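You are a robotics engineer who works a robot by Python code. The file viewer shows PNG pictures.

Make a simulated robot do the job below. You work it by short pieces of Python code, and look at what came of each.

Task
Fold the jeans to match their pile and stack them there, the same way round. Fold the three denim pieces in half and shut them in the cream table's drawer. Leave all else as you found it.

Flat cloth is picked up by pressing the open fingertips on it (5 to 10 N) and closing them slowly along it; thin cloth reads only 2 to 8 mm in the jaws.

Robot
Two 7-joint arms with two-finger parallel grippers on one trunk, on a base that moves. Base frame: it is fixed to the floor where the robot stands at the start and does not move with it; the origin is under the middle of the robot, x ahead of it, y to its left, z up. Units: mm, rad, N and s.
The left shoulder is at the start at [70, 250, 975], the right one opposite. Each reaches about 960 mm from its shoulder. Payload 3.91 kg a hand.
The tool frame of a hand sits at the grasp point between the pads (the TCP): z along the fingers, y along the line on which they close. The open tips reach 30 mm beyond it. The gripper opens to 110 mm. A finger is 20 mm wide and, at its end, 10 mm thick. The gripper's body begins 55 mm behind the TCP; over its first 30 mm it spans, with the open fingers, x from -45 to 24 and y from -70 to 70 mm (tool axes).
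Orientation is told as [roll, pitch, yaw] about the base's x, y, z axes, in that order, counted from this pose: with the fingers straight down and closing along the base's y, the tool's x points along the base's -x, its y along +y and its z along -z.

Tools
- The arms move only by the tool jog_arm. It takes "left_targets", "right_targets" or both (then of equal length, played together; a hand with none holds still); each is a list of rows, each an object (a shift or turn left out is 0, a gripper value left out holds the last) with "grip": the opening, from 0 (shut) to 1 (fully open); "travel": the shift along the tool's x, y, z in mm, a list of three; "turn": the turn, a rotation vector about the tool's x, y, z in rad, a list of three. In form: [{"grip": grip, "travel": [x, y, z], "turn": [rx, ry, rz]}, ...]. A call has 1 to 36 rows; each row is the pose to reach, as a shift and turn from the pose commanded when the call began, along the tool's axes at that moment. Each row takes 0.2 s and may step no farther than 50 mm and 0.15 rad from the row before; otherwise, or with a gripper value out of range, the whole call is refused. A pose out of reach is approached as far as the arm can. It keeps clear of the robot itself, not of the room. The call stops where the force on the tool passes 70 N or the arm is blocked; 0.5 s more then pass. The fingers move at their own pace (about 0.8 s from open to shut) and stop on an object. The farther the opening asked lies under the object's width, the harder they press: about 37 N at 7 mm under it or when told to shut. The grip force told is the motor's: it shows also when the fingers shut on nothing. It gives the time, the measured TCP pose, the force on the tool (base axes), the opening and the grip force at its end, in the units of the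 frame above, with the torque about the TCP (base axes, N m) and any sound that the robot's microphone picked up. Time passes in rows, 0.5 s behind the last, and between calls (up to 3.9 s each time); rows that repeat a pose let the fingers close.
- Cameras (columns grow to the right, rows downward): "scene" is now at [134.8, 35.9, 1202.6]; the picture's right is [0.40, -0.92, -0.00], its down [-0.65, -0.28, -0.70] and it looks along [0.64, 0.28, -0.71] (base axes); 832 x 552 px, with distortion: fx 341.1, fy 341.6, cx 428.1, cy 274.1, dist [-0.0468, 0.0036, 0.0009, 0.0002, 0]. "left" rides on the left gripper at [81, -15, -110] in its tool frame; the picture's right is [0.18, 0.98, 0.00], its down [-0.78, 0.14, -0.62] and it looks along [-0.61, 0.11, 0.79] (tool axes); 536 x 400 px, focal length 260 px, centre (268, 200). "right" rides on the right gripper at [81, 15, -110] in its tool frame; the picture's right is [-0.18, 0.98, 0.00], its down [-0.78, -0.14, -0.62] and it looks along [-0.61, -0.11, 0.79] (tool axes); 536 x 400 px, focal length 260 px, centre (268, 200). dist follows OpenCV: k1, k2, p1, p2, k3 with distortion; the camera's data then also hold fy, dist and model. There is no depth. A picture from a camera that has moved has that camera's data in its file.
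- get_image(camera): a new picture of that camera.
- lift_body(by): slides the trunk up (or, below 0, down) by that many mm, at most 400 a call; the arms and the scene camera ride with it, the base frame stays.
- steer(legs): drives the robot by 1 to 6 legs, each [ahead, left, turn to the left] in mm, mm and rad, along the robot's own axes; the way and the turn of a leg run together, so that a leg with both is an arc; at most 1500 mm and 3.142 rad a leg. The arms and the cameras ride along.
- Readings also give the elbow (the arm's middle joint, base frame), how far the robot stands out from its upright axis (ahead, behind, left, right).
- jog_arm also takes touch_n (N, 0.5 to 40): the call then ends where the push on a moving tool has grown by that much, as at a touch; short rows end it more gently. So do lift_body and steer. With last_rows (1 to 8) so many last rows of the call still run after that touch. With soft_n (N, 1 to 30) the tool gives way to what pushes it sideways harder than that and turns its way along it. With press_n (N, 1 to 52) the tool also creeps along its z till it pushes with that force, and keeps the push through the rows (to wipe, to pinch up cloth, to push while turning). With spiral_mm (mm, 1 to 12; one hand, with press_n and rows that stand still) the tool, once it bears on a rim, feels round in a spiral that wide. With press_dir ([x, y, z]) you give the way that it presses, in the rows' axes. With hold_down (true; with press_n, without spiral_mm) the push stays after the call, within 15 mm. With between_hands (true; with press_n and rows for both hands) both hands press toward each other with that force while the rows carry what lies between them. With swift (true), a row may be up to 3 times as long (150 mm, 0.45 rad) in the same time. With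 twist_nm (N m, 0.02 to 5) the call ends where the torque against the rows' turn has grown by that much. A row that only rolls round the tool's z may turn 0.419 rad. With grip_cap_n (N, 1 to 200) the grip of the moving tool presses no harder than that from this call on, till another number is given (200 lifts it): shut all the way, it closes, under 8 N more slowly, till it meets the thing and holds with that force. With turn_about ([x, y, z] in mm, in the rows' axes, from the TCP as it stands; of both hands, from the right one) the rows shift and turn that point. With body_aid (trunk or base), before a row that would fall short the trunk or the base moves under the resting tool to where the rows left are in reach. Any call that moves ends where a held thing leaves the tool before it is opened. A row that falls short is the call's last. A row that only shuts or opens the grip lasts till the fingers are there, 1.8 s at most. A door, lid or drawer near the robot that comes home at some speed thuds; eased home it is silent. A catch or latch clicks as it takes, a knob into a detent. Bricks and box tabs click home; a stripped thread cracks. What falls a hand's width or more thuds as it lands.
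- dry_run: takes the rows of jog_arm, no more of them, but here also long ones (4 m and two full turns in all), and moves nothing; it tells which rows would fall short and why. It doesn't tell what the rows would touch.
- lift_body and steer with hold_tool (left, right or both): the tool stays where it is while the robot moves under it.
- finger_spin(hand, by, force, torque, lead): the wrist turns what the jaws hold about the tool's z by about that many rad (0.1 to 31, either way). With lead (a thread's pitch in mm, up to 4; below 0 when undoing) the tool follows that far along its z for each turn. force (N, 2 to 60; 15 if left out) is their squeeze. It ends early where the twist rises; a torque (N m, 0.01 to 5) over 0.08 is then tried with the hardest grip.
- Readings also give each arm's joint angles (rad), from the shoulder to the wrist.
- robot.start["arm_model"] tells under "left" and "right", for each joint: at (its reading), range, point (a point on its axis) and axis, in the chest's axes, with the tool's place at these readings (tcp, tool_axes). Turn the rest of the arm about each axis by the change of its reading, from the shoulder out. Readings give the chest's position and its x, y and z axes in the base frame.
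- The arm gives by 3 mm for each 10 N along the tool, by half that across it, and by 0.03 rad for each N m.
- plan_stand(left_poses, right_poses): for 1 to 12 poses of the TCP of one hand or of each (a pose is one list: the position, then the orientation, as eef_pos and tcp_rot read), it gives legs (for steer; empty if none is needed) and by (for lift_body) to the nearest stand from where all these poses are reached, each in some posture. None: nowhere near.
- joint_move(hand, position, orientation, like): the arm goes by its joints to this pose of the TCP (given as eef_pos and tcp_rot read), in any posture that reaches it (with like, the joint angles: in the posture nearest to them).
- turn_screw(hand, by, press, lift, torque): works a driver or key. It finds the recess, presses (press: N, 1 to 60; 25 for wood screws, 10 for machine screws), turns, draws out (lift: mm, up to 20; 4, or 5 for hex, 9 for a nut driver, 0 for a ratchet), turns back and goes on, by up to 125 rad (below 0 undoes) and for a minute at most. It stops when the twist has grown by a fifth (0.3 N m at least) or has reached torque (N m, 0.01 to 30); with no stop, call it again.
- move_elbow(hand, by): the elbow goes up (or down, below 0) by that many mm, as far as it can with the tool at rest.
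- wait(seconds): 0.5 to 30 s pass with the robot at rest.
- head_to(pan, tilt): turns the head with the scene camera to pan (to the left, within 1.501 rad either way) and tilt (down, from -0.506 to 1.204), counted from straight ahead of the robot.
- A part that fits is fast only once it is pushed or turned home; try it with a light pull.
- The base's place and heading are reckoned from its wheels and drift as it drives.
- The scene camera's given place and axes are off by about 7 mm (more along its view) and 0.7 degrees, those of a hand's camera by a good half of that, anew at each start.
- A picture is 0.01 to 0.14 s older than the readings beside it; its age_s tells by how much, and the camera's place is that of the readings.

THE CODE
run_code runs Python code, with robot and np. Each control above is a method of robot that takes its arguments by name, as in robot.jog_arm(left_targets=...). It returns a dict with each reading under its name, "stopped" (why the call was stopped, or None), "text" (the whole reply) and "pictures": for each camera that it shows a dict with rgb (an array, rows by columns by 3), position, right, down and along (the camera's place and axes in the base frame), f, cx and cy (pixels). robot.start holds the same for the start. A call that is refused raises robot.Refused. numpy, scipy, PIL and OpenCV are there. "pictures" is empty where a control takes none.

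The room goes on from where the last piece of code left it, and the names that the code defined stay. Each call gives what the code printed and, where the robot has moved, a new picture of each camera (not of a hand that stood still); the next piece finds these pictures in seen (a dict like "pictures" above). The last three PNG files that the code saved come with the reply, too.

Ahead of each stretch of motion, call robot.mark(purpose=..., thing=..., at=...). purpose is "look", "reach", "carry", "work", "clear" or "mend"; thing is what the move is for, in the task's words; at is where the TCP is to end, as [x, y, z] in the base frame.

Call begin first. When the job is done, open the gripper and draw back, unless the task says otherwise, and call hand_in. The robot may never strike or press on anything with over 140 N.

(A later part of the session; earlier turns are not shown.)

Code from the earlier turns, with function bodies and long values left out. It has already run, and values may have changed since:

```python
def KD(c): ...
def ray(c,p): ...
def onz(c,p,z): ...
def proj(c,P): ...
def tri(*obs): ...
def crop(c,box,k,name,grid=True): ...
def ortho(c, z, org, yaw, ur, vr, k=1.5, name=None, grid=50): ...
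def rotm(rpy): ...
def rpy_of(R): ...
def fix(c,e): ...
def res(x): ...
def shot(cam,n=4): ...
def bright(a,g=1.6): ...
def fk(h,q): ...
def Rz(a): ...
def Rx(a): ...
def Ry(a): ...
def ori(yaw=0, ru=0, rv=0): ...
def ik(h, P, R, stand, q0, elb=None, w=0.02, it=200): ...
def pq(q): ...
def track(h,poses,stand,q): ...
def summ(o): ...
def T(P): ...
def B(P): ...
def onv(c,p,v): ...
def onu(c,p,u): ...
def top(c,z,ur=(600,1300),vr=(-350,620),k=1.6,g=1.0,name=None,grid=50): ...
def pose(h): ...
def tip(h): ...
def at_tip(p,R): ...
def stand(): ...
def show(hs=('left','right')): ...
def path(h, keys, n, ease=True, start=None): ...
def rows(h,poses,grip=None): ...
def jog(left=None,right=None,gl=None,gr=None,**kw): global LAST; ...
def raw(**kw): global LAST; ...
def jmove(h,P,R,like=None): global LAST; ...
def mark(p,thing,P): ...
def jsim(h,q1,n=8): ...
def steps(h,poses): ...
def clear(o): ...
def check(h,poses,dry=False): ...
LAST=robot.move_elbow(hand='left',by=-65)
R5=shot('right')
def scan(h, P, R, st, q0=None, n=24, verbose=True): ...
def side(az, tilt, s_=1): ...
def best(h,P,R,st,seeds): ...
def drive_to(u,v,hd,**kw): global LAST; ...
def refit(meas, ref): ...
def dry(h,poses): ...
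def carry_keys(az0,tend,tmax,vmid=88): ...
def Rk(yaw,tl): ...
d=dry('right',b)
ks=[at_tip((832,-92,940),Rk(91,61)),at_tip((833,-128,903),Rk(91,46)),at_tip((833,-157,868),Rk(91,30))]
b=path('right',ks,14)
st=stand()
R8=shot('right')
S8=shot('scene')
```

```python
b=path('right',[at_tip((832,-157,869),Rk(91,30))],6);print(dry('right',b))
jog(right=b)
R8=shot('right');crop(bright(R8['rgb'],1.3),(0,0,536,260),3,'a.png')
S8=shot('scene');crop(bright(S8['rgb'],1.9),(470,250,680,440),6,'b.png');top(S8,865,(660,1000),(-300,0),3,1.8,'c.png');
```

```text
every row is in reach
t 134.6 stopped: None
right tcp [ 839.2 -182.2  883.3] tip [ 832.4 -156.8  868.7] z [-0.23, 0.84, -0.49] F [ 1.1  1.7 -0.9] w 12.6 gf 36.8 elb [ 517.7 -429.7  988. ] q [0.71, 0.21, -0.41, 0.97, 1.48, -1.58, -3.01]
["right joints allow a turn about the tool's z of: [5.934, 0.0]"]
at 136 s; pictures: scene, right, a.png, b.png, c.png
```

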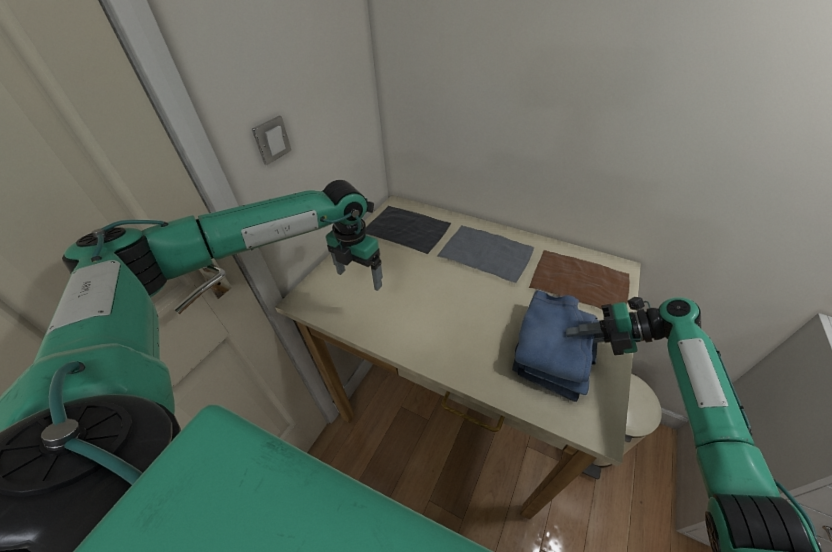

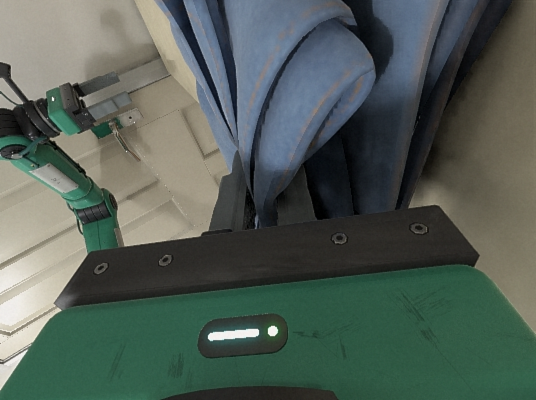

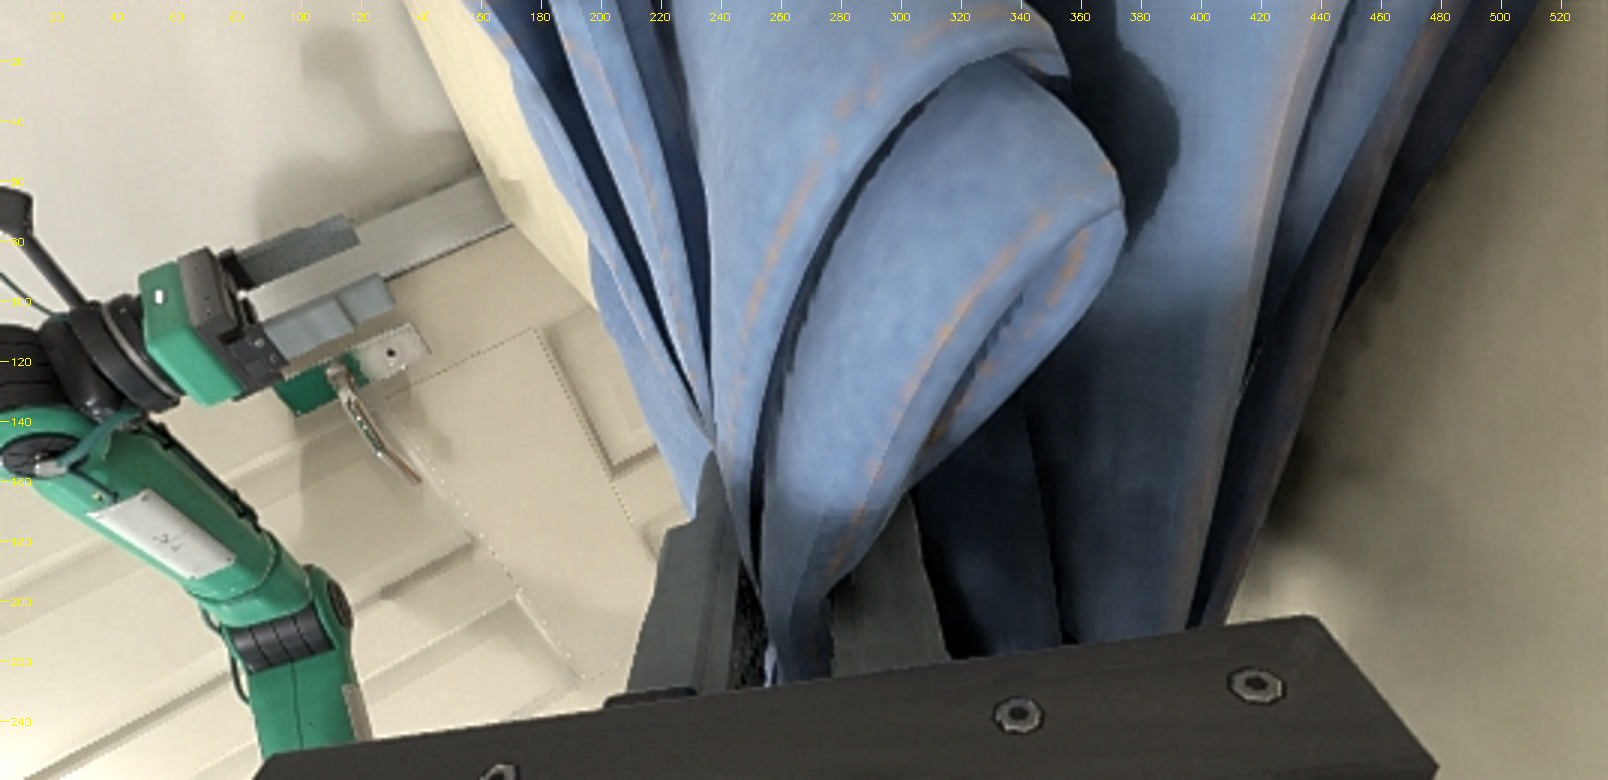

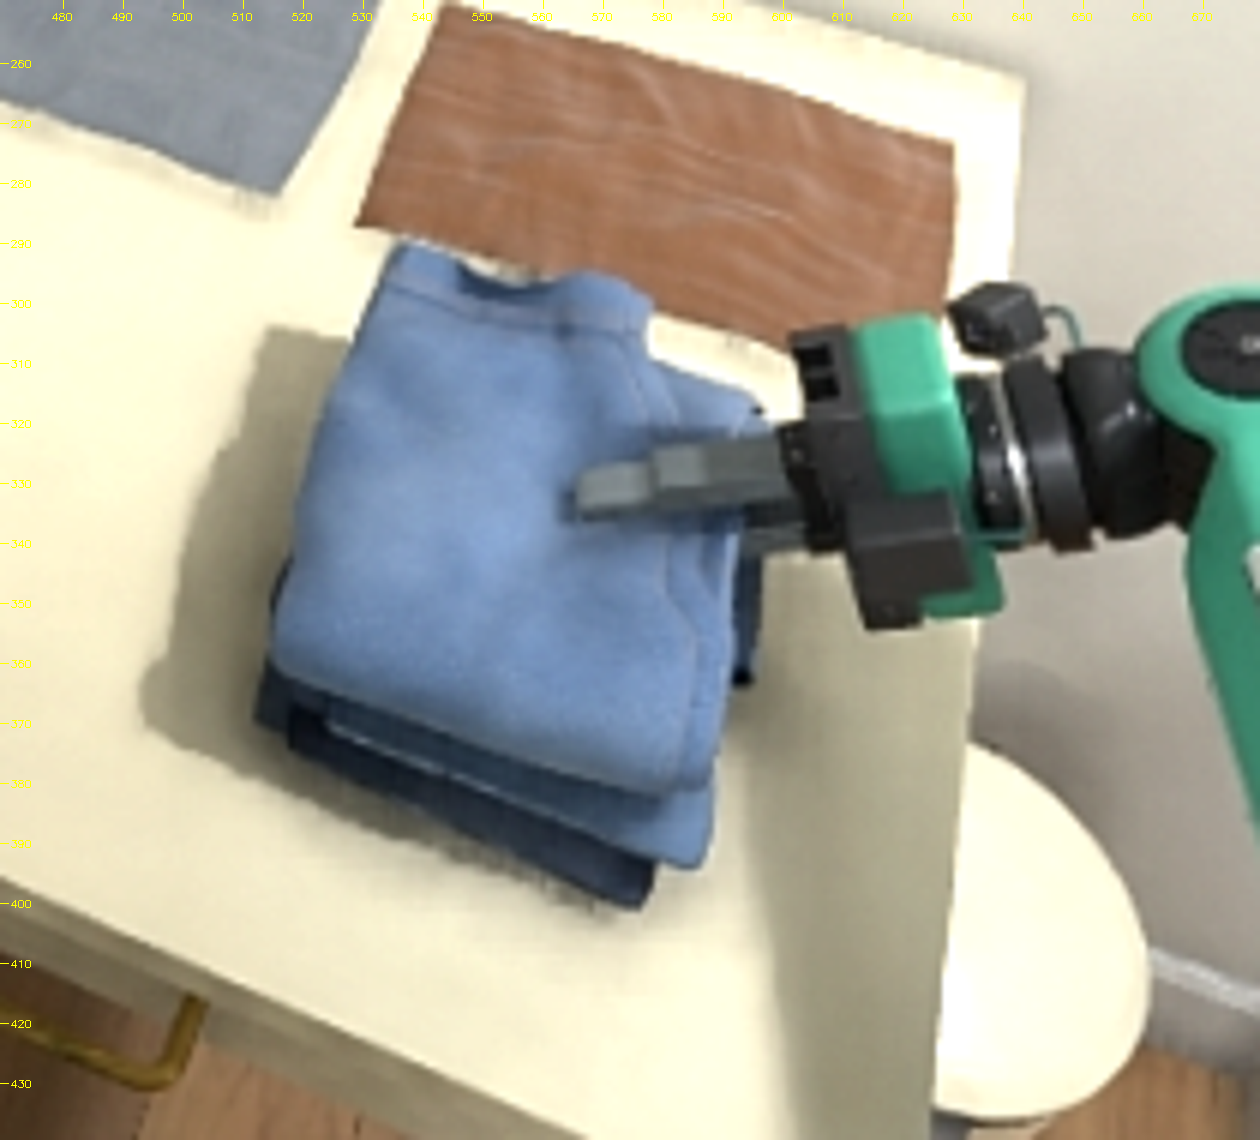

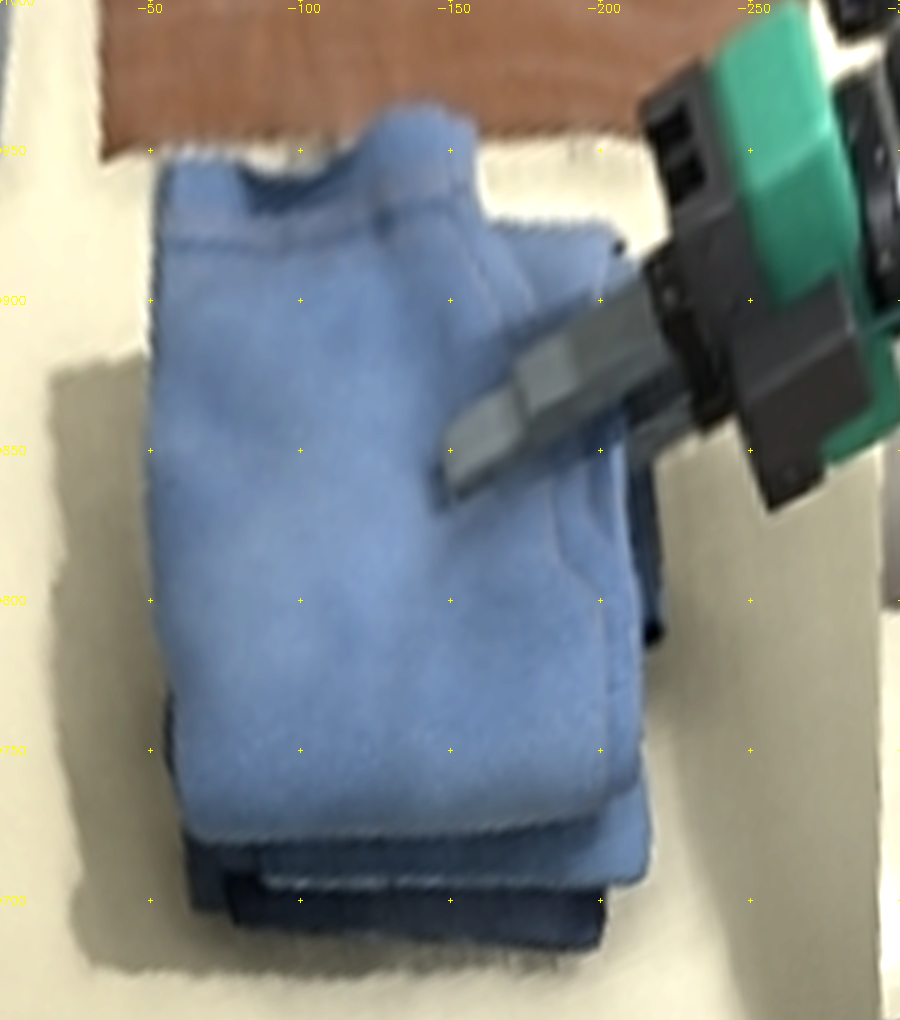

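```python
R_=Rk(91,31);up=-R_[:,1]
p0=np.array([832,-162,867.])
a=[at_tip(p0+[0,2,1],R_),at_tip(p0,R_),at_tip(p0+up*4,R_),at_tip(p0+up*9,R_),at_tip(p0+up*9,R_)]
p1=p0+up*9
b=path('right',[at_tip(p1+[10,-45,0],Rk(91,33)),at_tip(p1+[18,-90,2],Rk(90,37)),at_tip(p1+[20,-115,60],Rk(85,55))],13,start=a[-1])
d=dry('right',a+b);print(d)
if d.startswith('every'):
    mark('clear','jeans',b[-1][0])
    jog(right=a+b,gr=[None,None,22,32,32]+[32]*13)
    R8=shot('right');crop(bright(R8['rgb'],1.3),(0,0,536,260),3,'a.png')
    S8=shot('scene');crop(bright(S8['rgb'],1.9),(470,250,680,440),6,'b.png');top(S8,865,(660,1000),(-300,0),3,1.8,'c.png');
```

```text
every row is in reach
t 144.5 stopped: None
right tcp [ 855.9 -290.1  959.2] tip [ 851.2 -272.8  935.1] z [-0.16, 0.57, -0.8] F [ 0.8  0.2 -0.4] w 31.8 gf 0.0 elb [ 538.1 -523.3 1049.8] q [0.86, 0.46, -0.61, 1.21, 1.4, -1.67, -2.63]
["right joints allow a turn about the tool's z of: [5.76, -0.349]"]
at 145 s; pictures: scene, right, a.png, b.png, c.png
```

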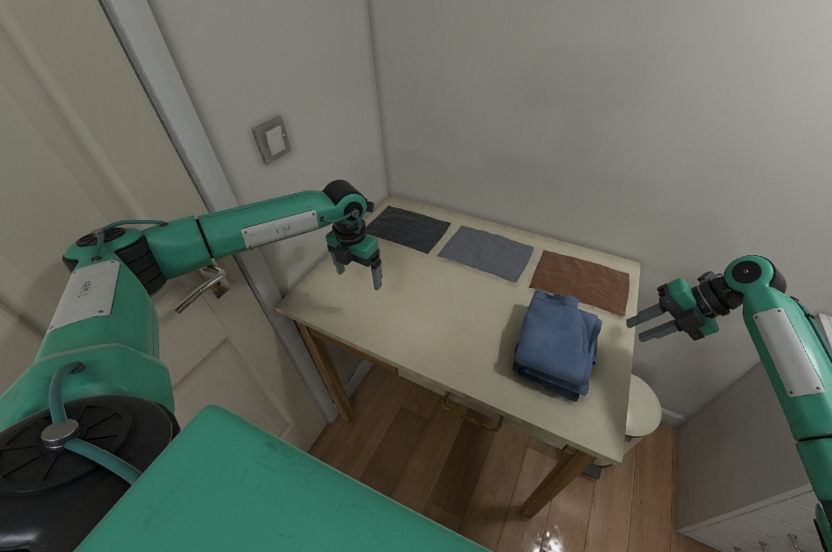

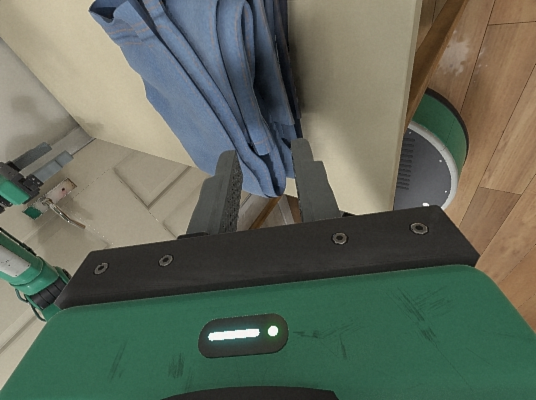

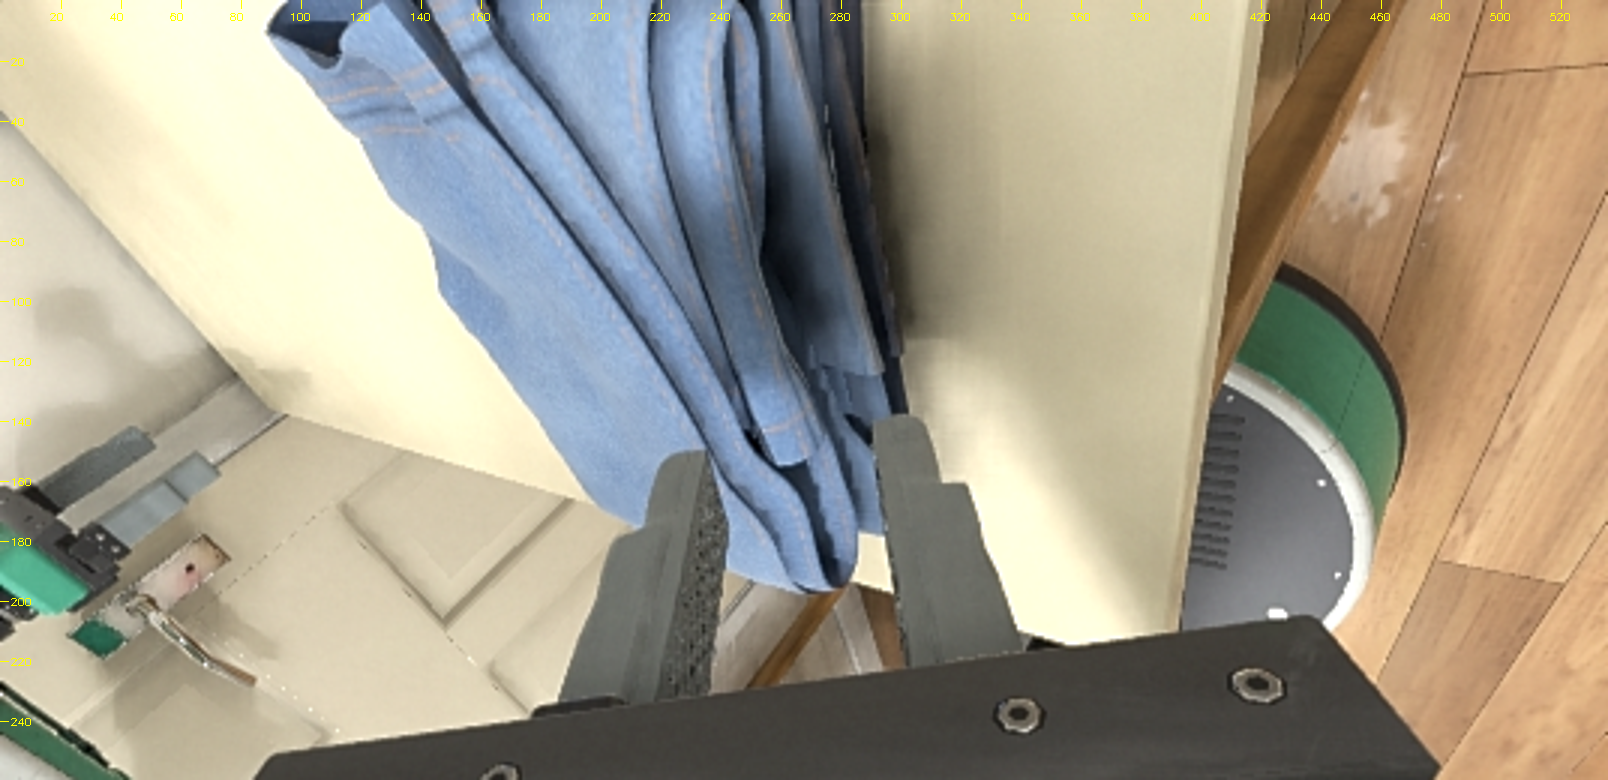

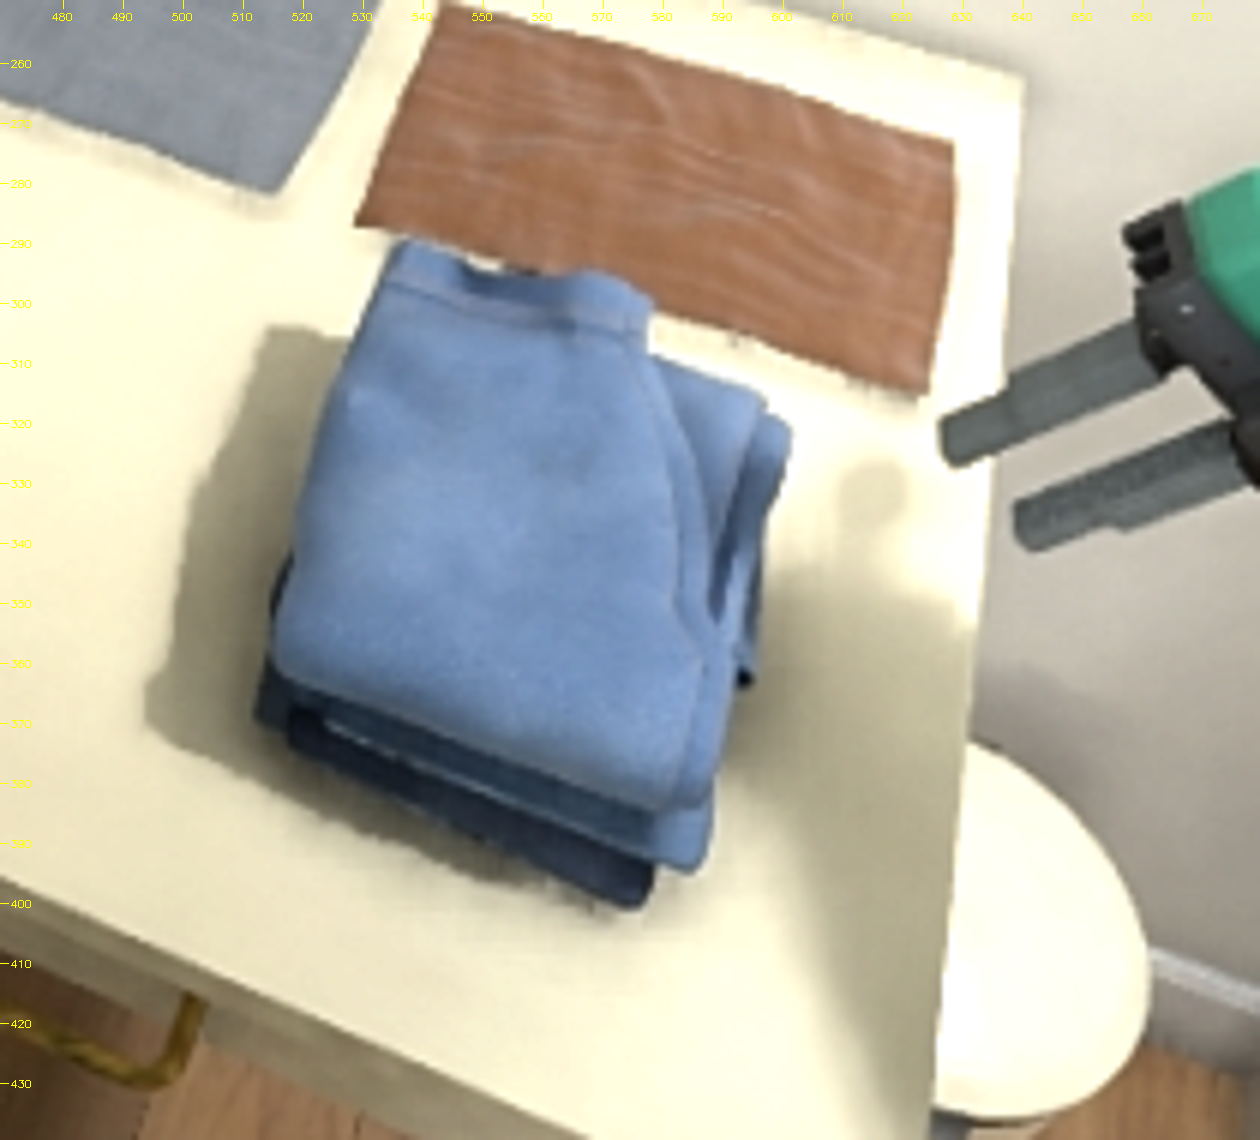

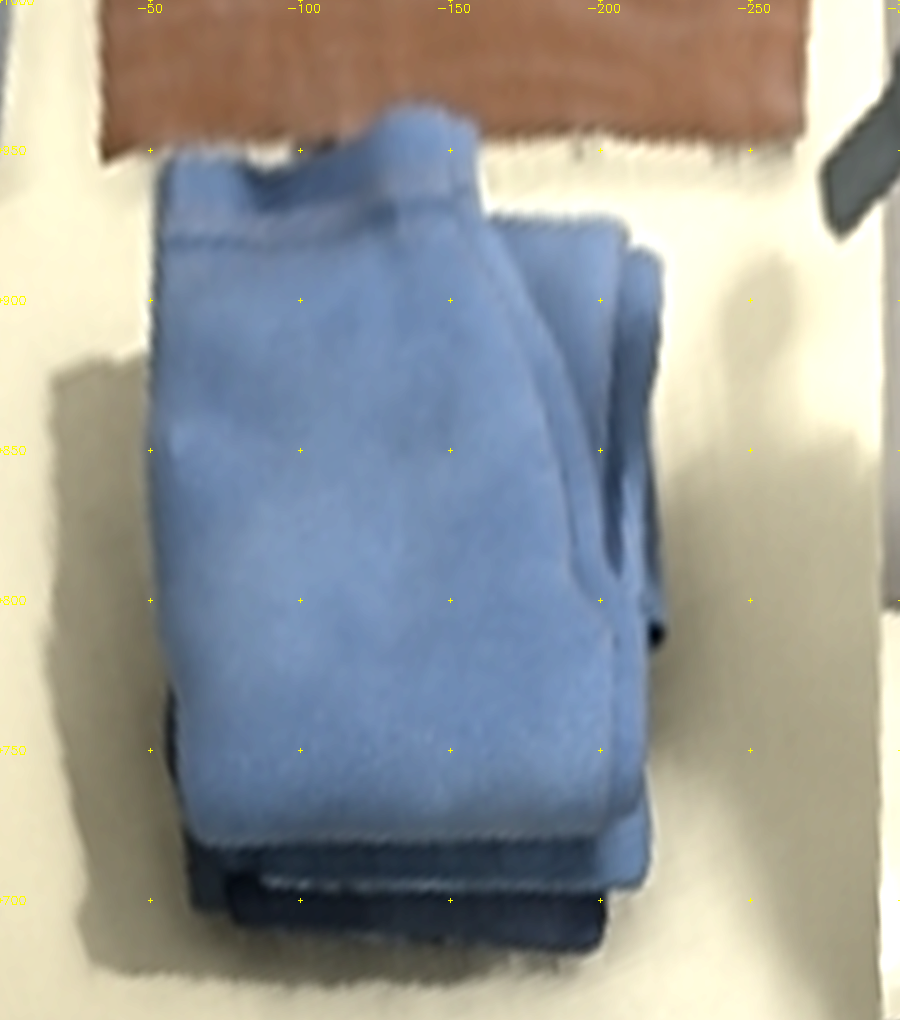

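```python
X,e=tri((S8,(551,296)),(R8,(113,21)));print(T(X),e)
X,e=tri((S8,(577,305)),(R8,(157,30)));print(T(X),e)
X,e=tri((S8,(537,290)),(R8,(90,11)));print(T(X),e)
X,e=tri((S8,(584,383)),(R8,(279,193)));print(T(X),e)
RI=ori(150,0,-20)
a=path('right',[at_tip((880,-170,935),ori(165,15,-15)),at_tip((905,-103,905),RI),at_tip((912,-101,886),RI),at_tip((932,-101,876),RI),at_tip((938,-101,868),RI)],18)
check('right',a,True)
```

```text
[923.8 -93.1 881.9] [0.1, 0.1]
[ 915.1 -156.   887.7] [0.9, 0.9]
[933.4 -56.6 877.7] [0.4, 0.4]
[ 729.2 -207.6  866.9] [0.6, 0.6]
right (20.7, 0.078) elb v -520..-350 z 1048..1068 u 541..588 err 0.0 marg 0.35 q0 [0.86, 0.46, -0.62, 1.22, 1.37, -1.66, -2.6] q1 [1.0, 0.04, -0.98, 0.97, 0.55, -1.39, -1.83] handle 661 wall 354 table 201 | every row is in reach
at 145 s; pictures: scene
```

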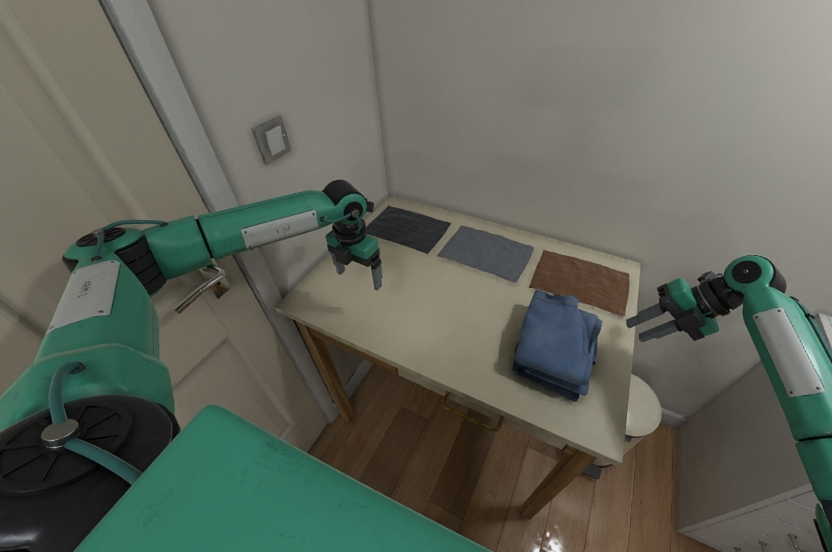

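```python
RI=ori(178,0,-15)
a=path('right',[at_tip((878,-170,932),ori(180,15,-12)),at_tip((897,-106,908),RI),at_tip((904,-104,886),RI),at_tip((926,-104,877),RI),at_tip((936,-104,868),RI)],17)
check('right',a);d=dry('right',a);print(d)
if d.startswith('every'):
    mark('work','jeans',a[-1][0])
    jog(right=a,gr=[28,22,16,12]+[12]*13)
    R8=shot('right');crop(bright(R8['rgb'],1.3),(60,0,476,260),3,'a.png')
```

```text
right (23.6, 0.078) elb v -519..-347 z 1052..1088 u 542..600 err 0.0 marg 0.35 q0 [0.87, 0.46, -0.63, 1.22, 1.37, -1.66, -2.62] q1 [1.06, 0.04, -1.04, 0.9, 0.69, -1.41, -2.34] handle 669 wall 353 table 217 | 
every row is in reach
t 148.3 stopped: None
right tcp [ 928.1 -103.6  897.7] tip [ 935.8 -103.6  868.7] z [0.26, 0.0, -0.97] F [-0.7 -0.2  0.7] w 12.0 gf 0.1 elb [ 597.1 -352.2 1085.9] q [1.05, 0.04, -1.04, 0.92, 0.68, -1.41, -2.33]
["right joints allow a turn about the tool's z of: [4.538, -0.698]"]
at 148 s; pictures: scene, right, a.png
```

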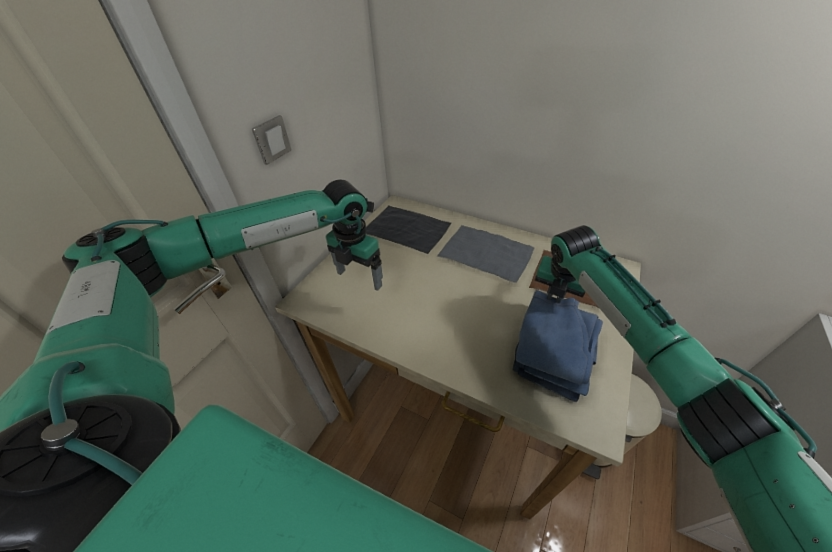

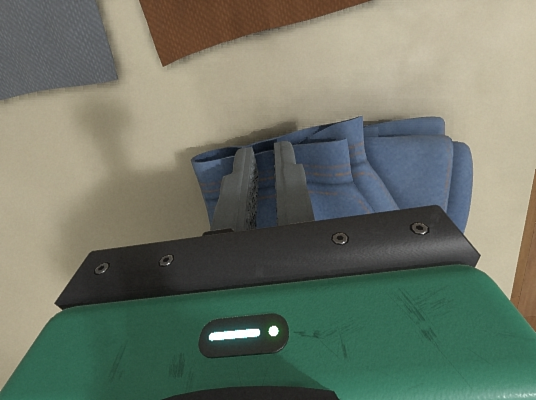

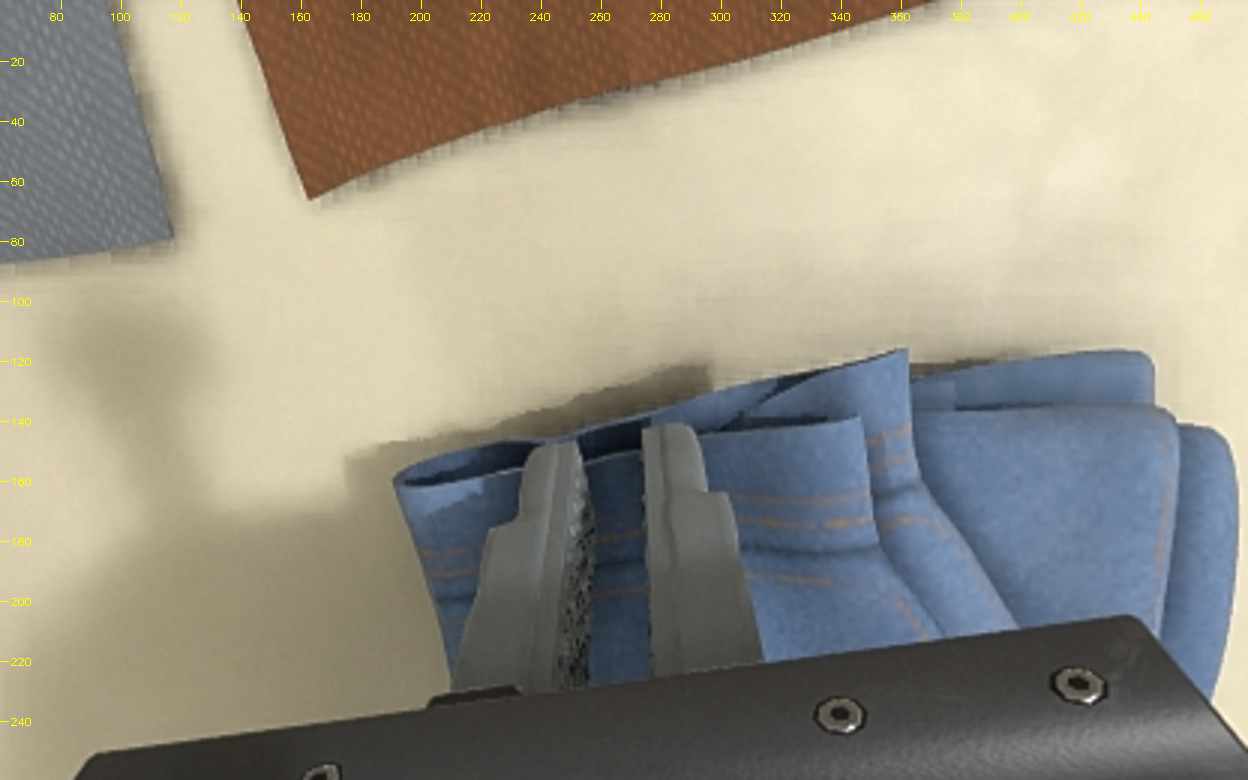

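```python
P,R=pose('right')
raw(right_targets=[{}]*9,press_n=9,press_dir=(R.T@[0,0,-1]).tolist())
a=path('right',[at_tip((936,-104,890),RI),at_tip((915,-120,945),RI)],6)
mark('clear','jeans',a[-1][0])
jog(right=a)
R8=shot('right');crop(bright(R8['rgb'],1.3),(100,0,476,260),4,'a.png')
S8=shot('scene');crop(bright(S8['rgb'],1.9),(470,250,680,440),6,'b.png')
```

```text
t 150.6 stopped: None
right tcp [ 928.3 -103.9  881.2] tip [ 936.1 -103.9  852.2] z [0.26, 0.0, -0.97] F [-0.  -0.1  5. ] w 12.0 gf 0.2 elb [ 594.  -347.8 1081.1] q [1.04, 0.03, -1.05, 0.88, 0.67, -1.38, -2.34]
["right joints allow a turn about the tool's z of: [4.538, -0.698]"]
t 152.3 stopped: None
right tcp [ 906.9 -119.7  972.4] tip [ 914.7 -119.7  943.4] z [0.26, 0.0, -0.97] F [ 0.  -0.2  0.4] w 12.0 gf 0.1 elb [ 603.1 -388.7 1097.1] q [1.08, 0.14, -1.0, 1.16, 0.72, -1.59, -2.26]
["right joints allow a turn about the tool's z of: [4.014, -0.873]"]
at 152 s; pictures: scene, right, a.png, b.png
```

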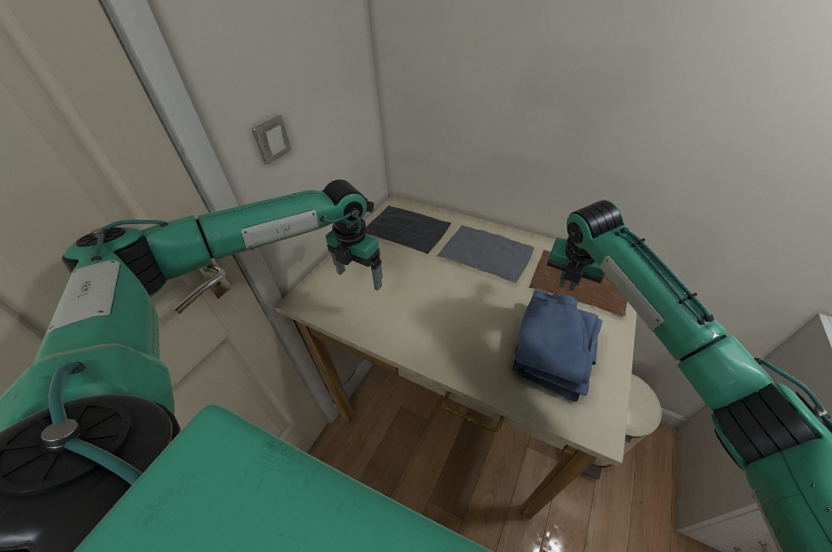

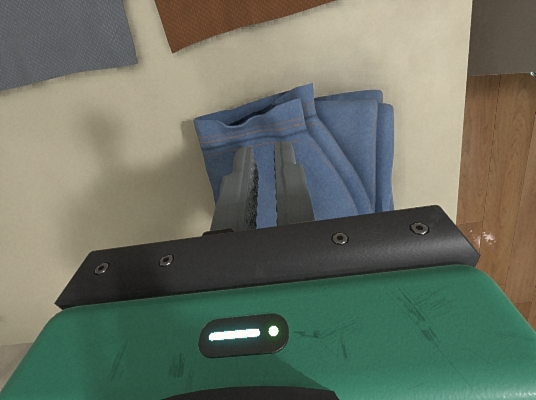

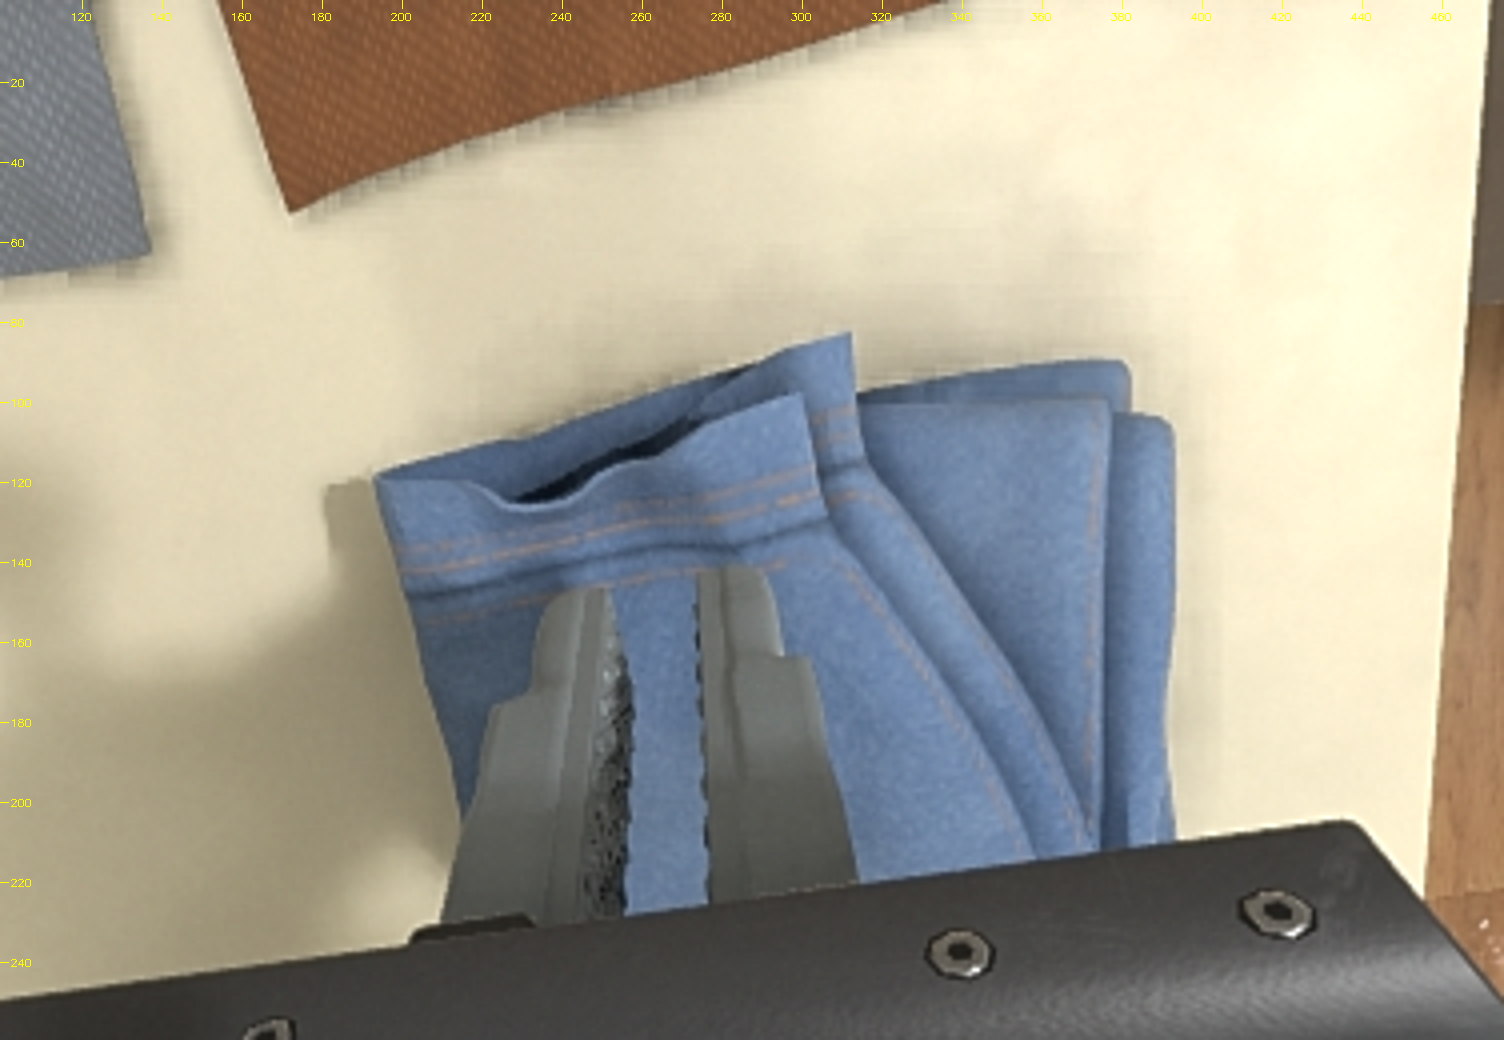

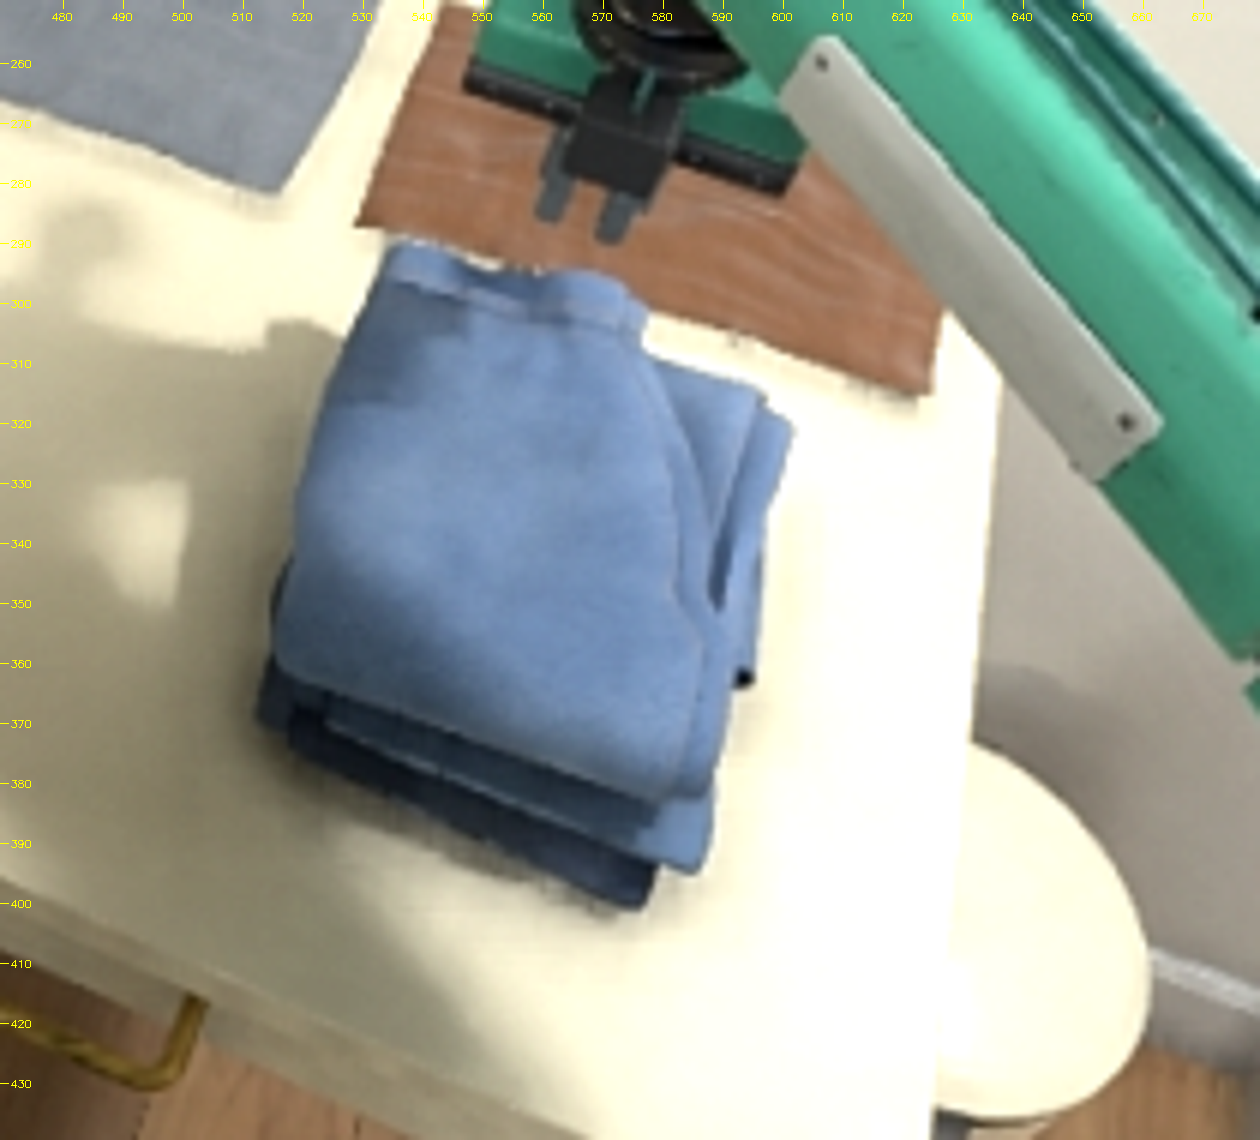

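```python
crop(bright(R5['rgb'],1.6),(0,0,200,260),5,'a.png')
L9=shot('left');crop(bright(L9['rgb'],1.6),(260,160,400,260),9,'b.png')
# R5 was taken with the base at table (297,-97) in the first table frame
def T0(P): return np.array(P)@Rz(0.319)
for z in (150,200,250,300,350):
    Pts=np.array([T0(onz(R5,p,z)) for p in [(173,130),(160,68),(140,30),(150,190),(100,218),(30,225),(120,5)]])
    A_=np.c_[2*Pts[:,:2],np.ones(len(Pts))];so=np.linalg.lstsq(A_,(Pts[:,:2]**2).sum(1),rcond=None)[0]
    print(z,so[:2],np.sqrt(so[2]+so[0]**2+so[1]**2),T0(onz(R5,(42,170),z)),T0(onz(R5,(3,112),z)))
```

```text
150 [261.9 -89. ] 351.815097502586 [ 195.  -231.6  150. ] [211.  -68.1 150. ]
200 [279.2 -81.7] 331.67781879214675 [ 216.1 -216.1  200. ] [231.2 -62.  200. ]
250 [296.4 -74.4] 311.54054008170704 [ 237.1 -200.6  250. ] [251.3 -55.9 250. ]
300 [313.6 -67.1] 291.4032613712676 [ 258.2 -185.2  300. ] [271.5 -49.7 300. ]
350 [330.9 -59.8] 271.2659826608275 [ 279.3 -169.7  350. ] [291.6 -43.6 350. ]
at 152 s; pictures: a.png, b.png
```

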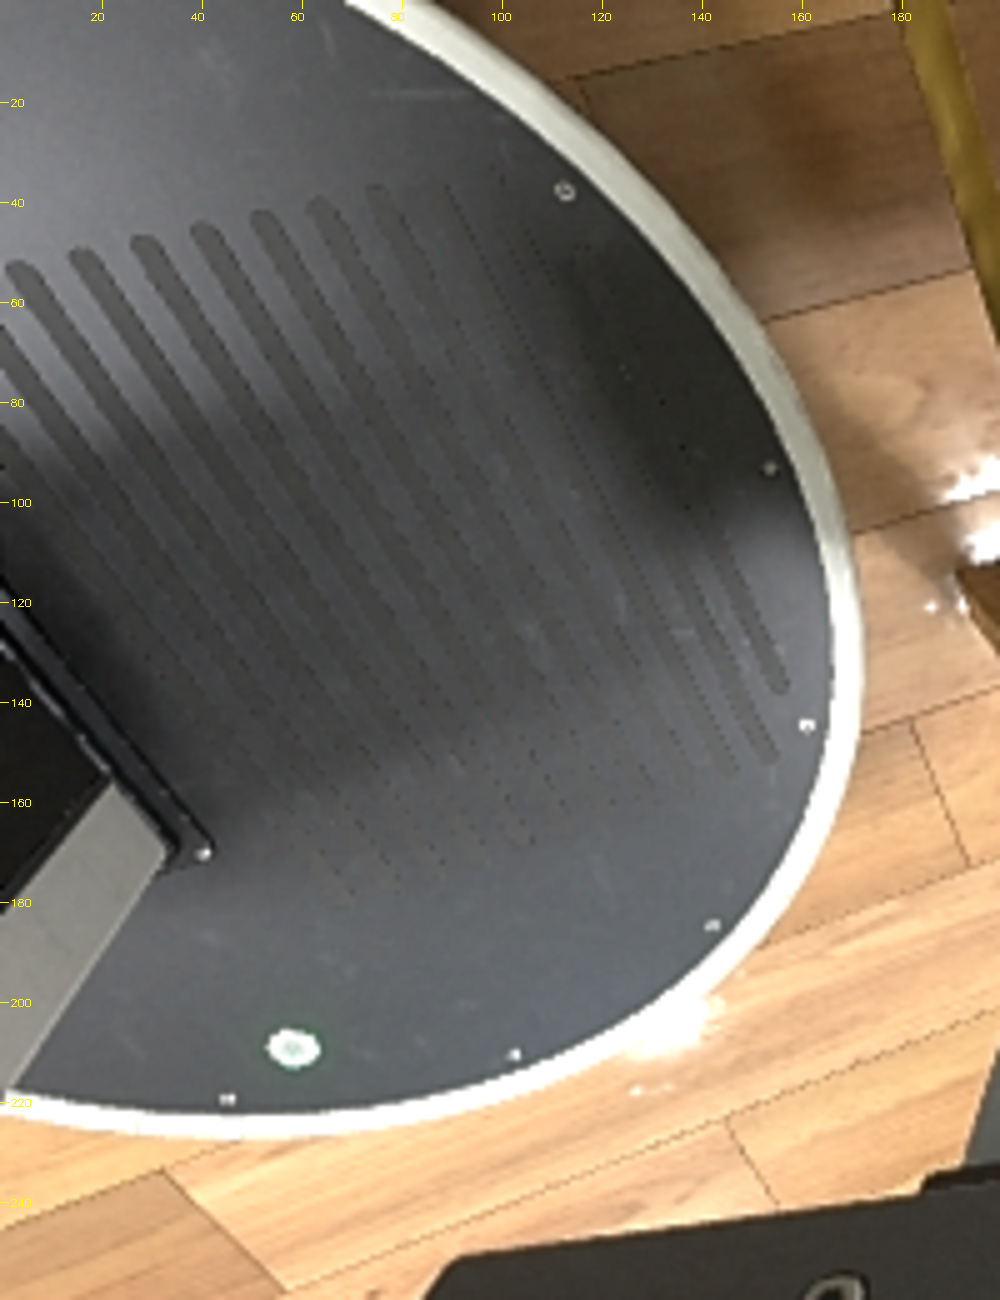

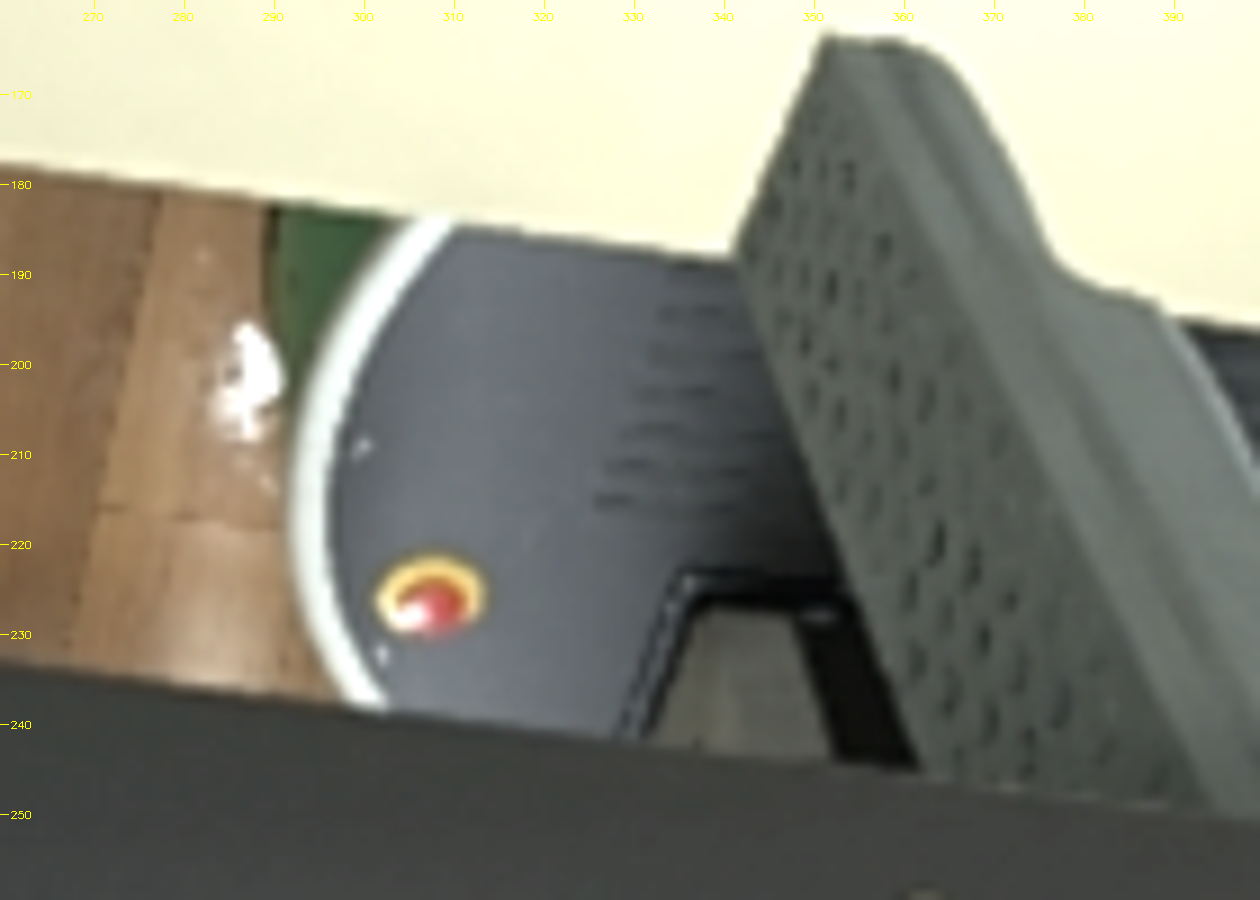

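```python
def Rh(tl,sw=20): return side(0,tl,-1)@Ry(np.radians(sw))   # jaws close in the u-z plane; fingers swung sw toward +v
print(Rh(35)[:,2],Rh(35,-20)[:,2])
SW=20 if Rh(35)[1,2]>0 else -20
HB=np.array([624,-10,718.])
def hpose(u,tl,back=0,z=None):
    R=Rh(tl,SW);return (np.array([u,HB[1],HB[2] if z is None else z])-(12+back)*R[:,2],R)
ks=[at_tip((760,-110,945),ori(150,0,-22)),at_tip((600,-70,860),Rh(50,SW)),hpose(624,35,75)]
a=path('right',ks,18);check('right',a,True)
full=a[2::3]+[hpose(624,35)]+[hpose(u,35+35*(624-u)/280) for u in np.linspace(624,344,8)[1:]]
tr=track('right',full,stand(),LAST['right_joint angles']);print(summ(tr),clear(tr));print(dry('right',full))
for x in tr[5::2]: print(pq(x[0]),x[1][3].round(),x[1][5].round())
```

```text
[ 0.8 -0.3 -0.5] [ 0.8  0.3 -0.5]
right (30.5, 0.154) elb v -455..-396 z 880..1088 u 247..599 err 0.2 marg 0.17 q0 [1.05, 0.16, -1.0, 1.25, 0.7, -1.62, -2.17] q1 [-0.04, 0.22, -1.05, 1.81, -0.69, -0.89, -0.37] handle 618 wall 400 table 177 | every row is in reach
elb v -455..-400 z 877..1059 u 144..579 err 0.2 marg 0.17 q0 [0.96, 0.21, -0.99, 1.48, 0.64, -1.7, -1.92] q1 [-0.29, 0.18, -1.16, 1.93, -0.38, -1.2, -0.42] handle 595 wall 461 table 119
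every row is in reach
[-0.03, 0.22, -1.05, 1.81, -0.69, -0.89, -0.37] [ 247. -437.  880.] [ 411. -105.  873.]
[0.02, 0.15, -1.05, 1.65, -0.6, -0.86, -0.36] [ 268. -407.  877.] [439. -79. 846.]
[-0.08, 0.16, -1.09, 1.78, -0.49, -1.0, -0.41] [ 228. -416.  878.] [382. -79. 869.]
[-0.18, 0.17, -1.12, 1.87, -0.43, -1.11, -0.43] [ 186. -421.  882.] [329. -79. 888.]
[-0.29, 0.18, -1.16, 1.93, -0.38, -1.2, -0.42] [ 144. -424.  892.] [279. -79. 902.]
at 152 s; pictures: scene
```

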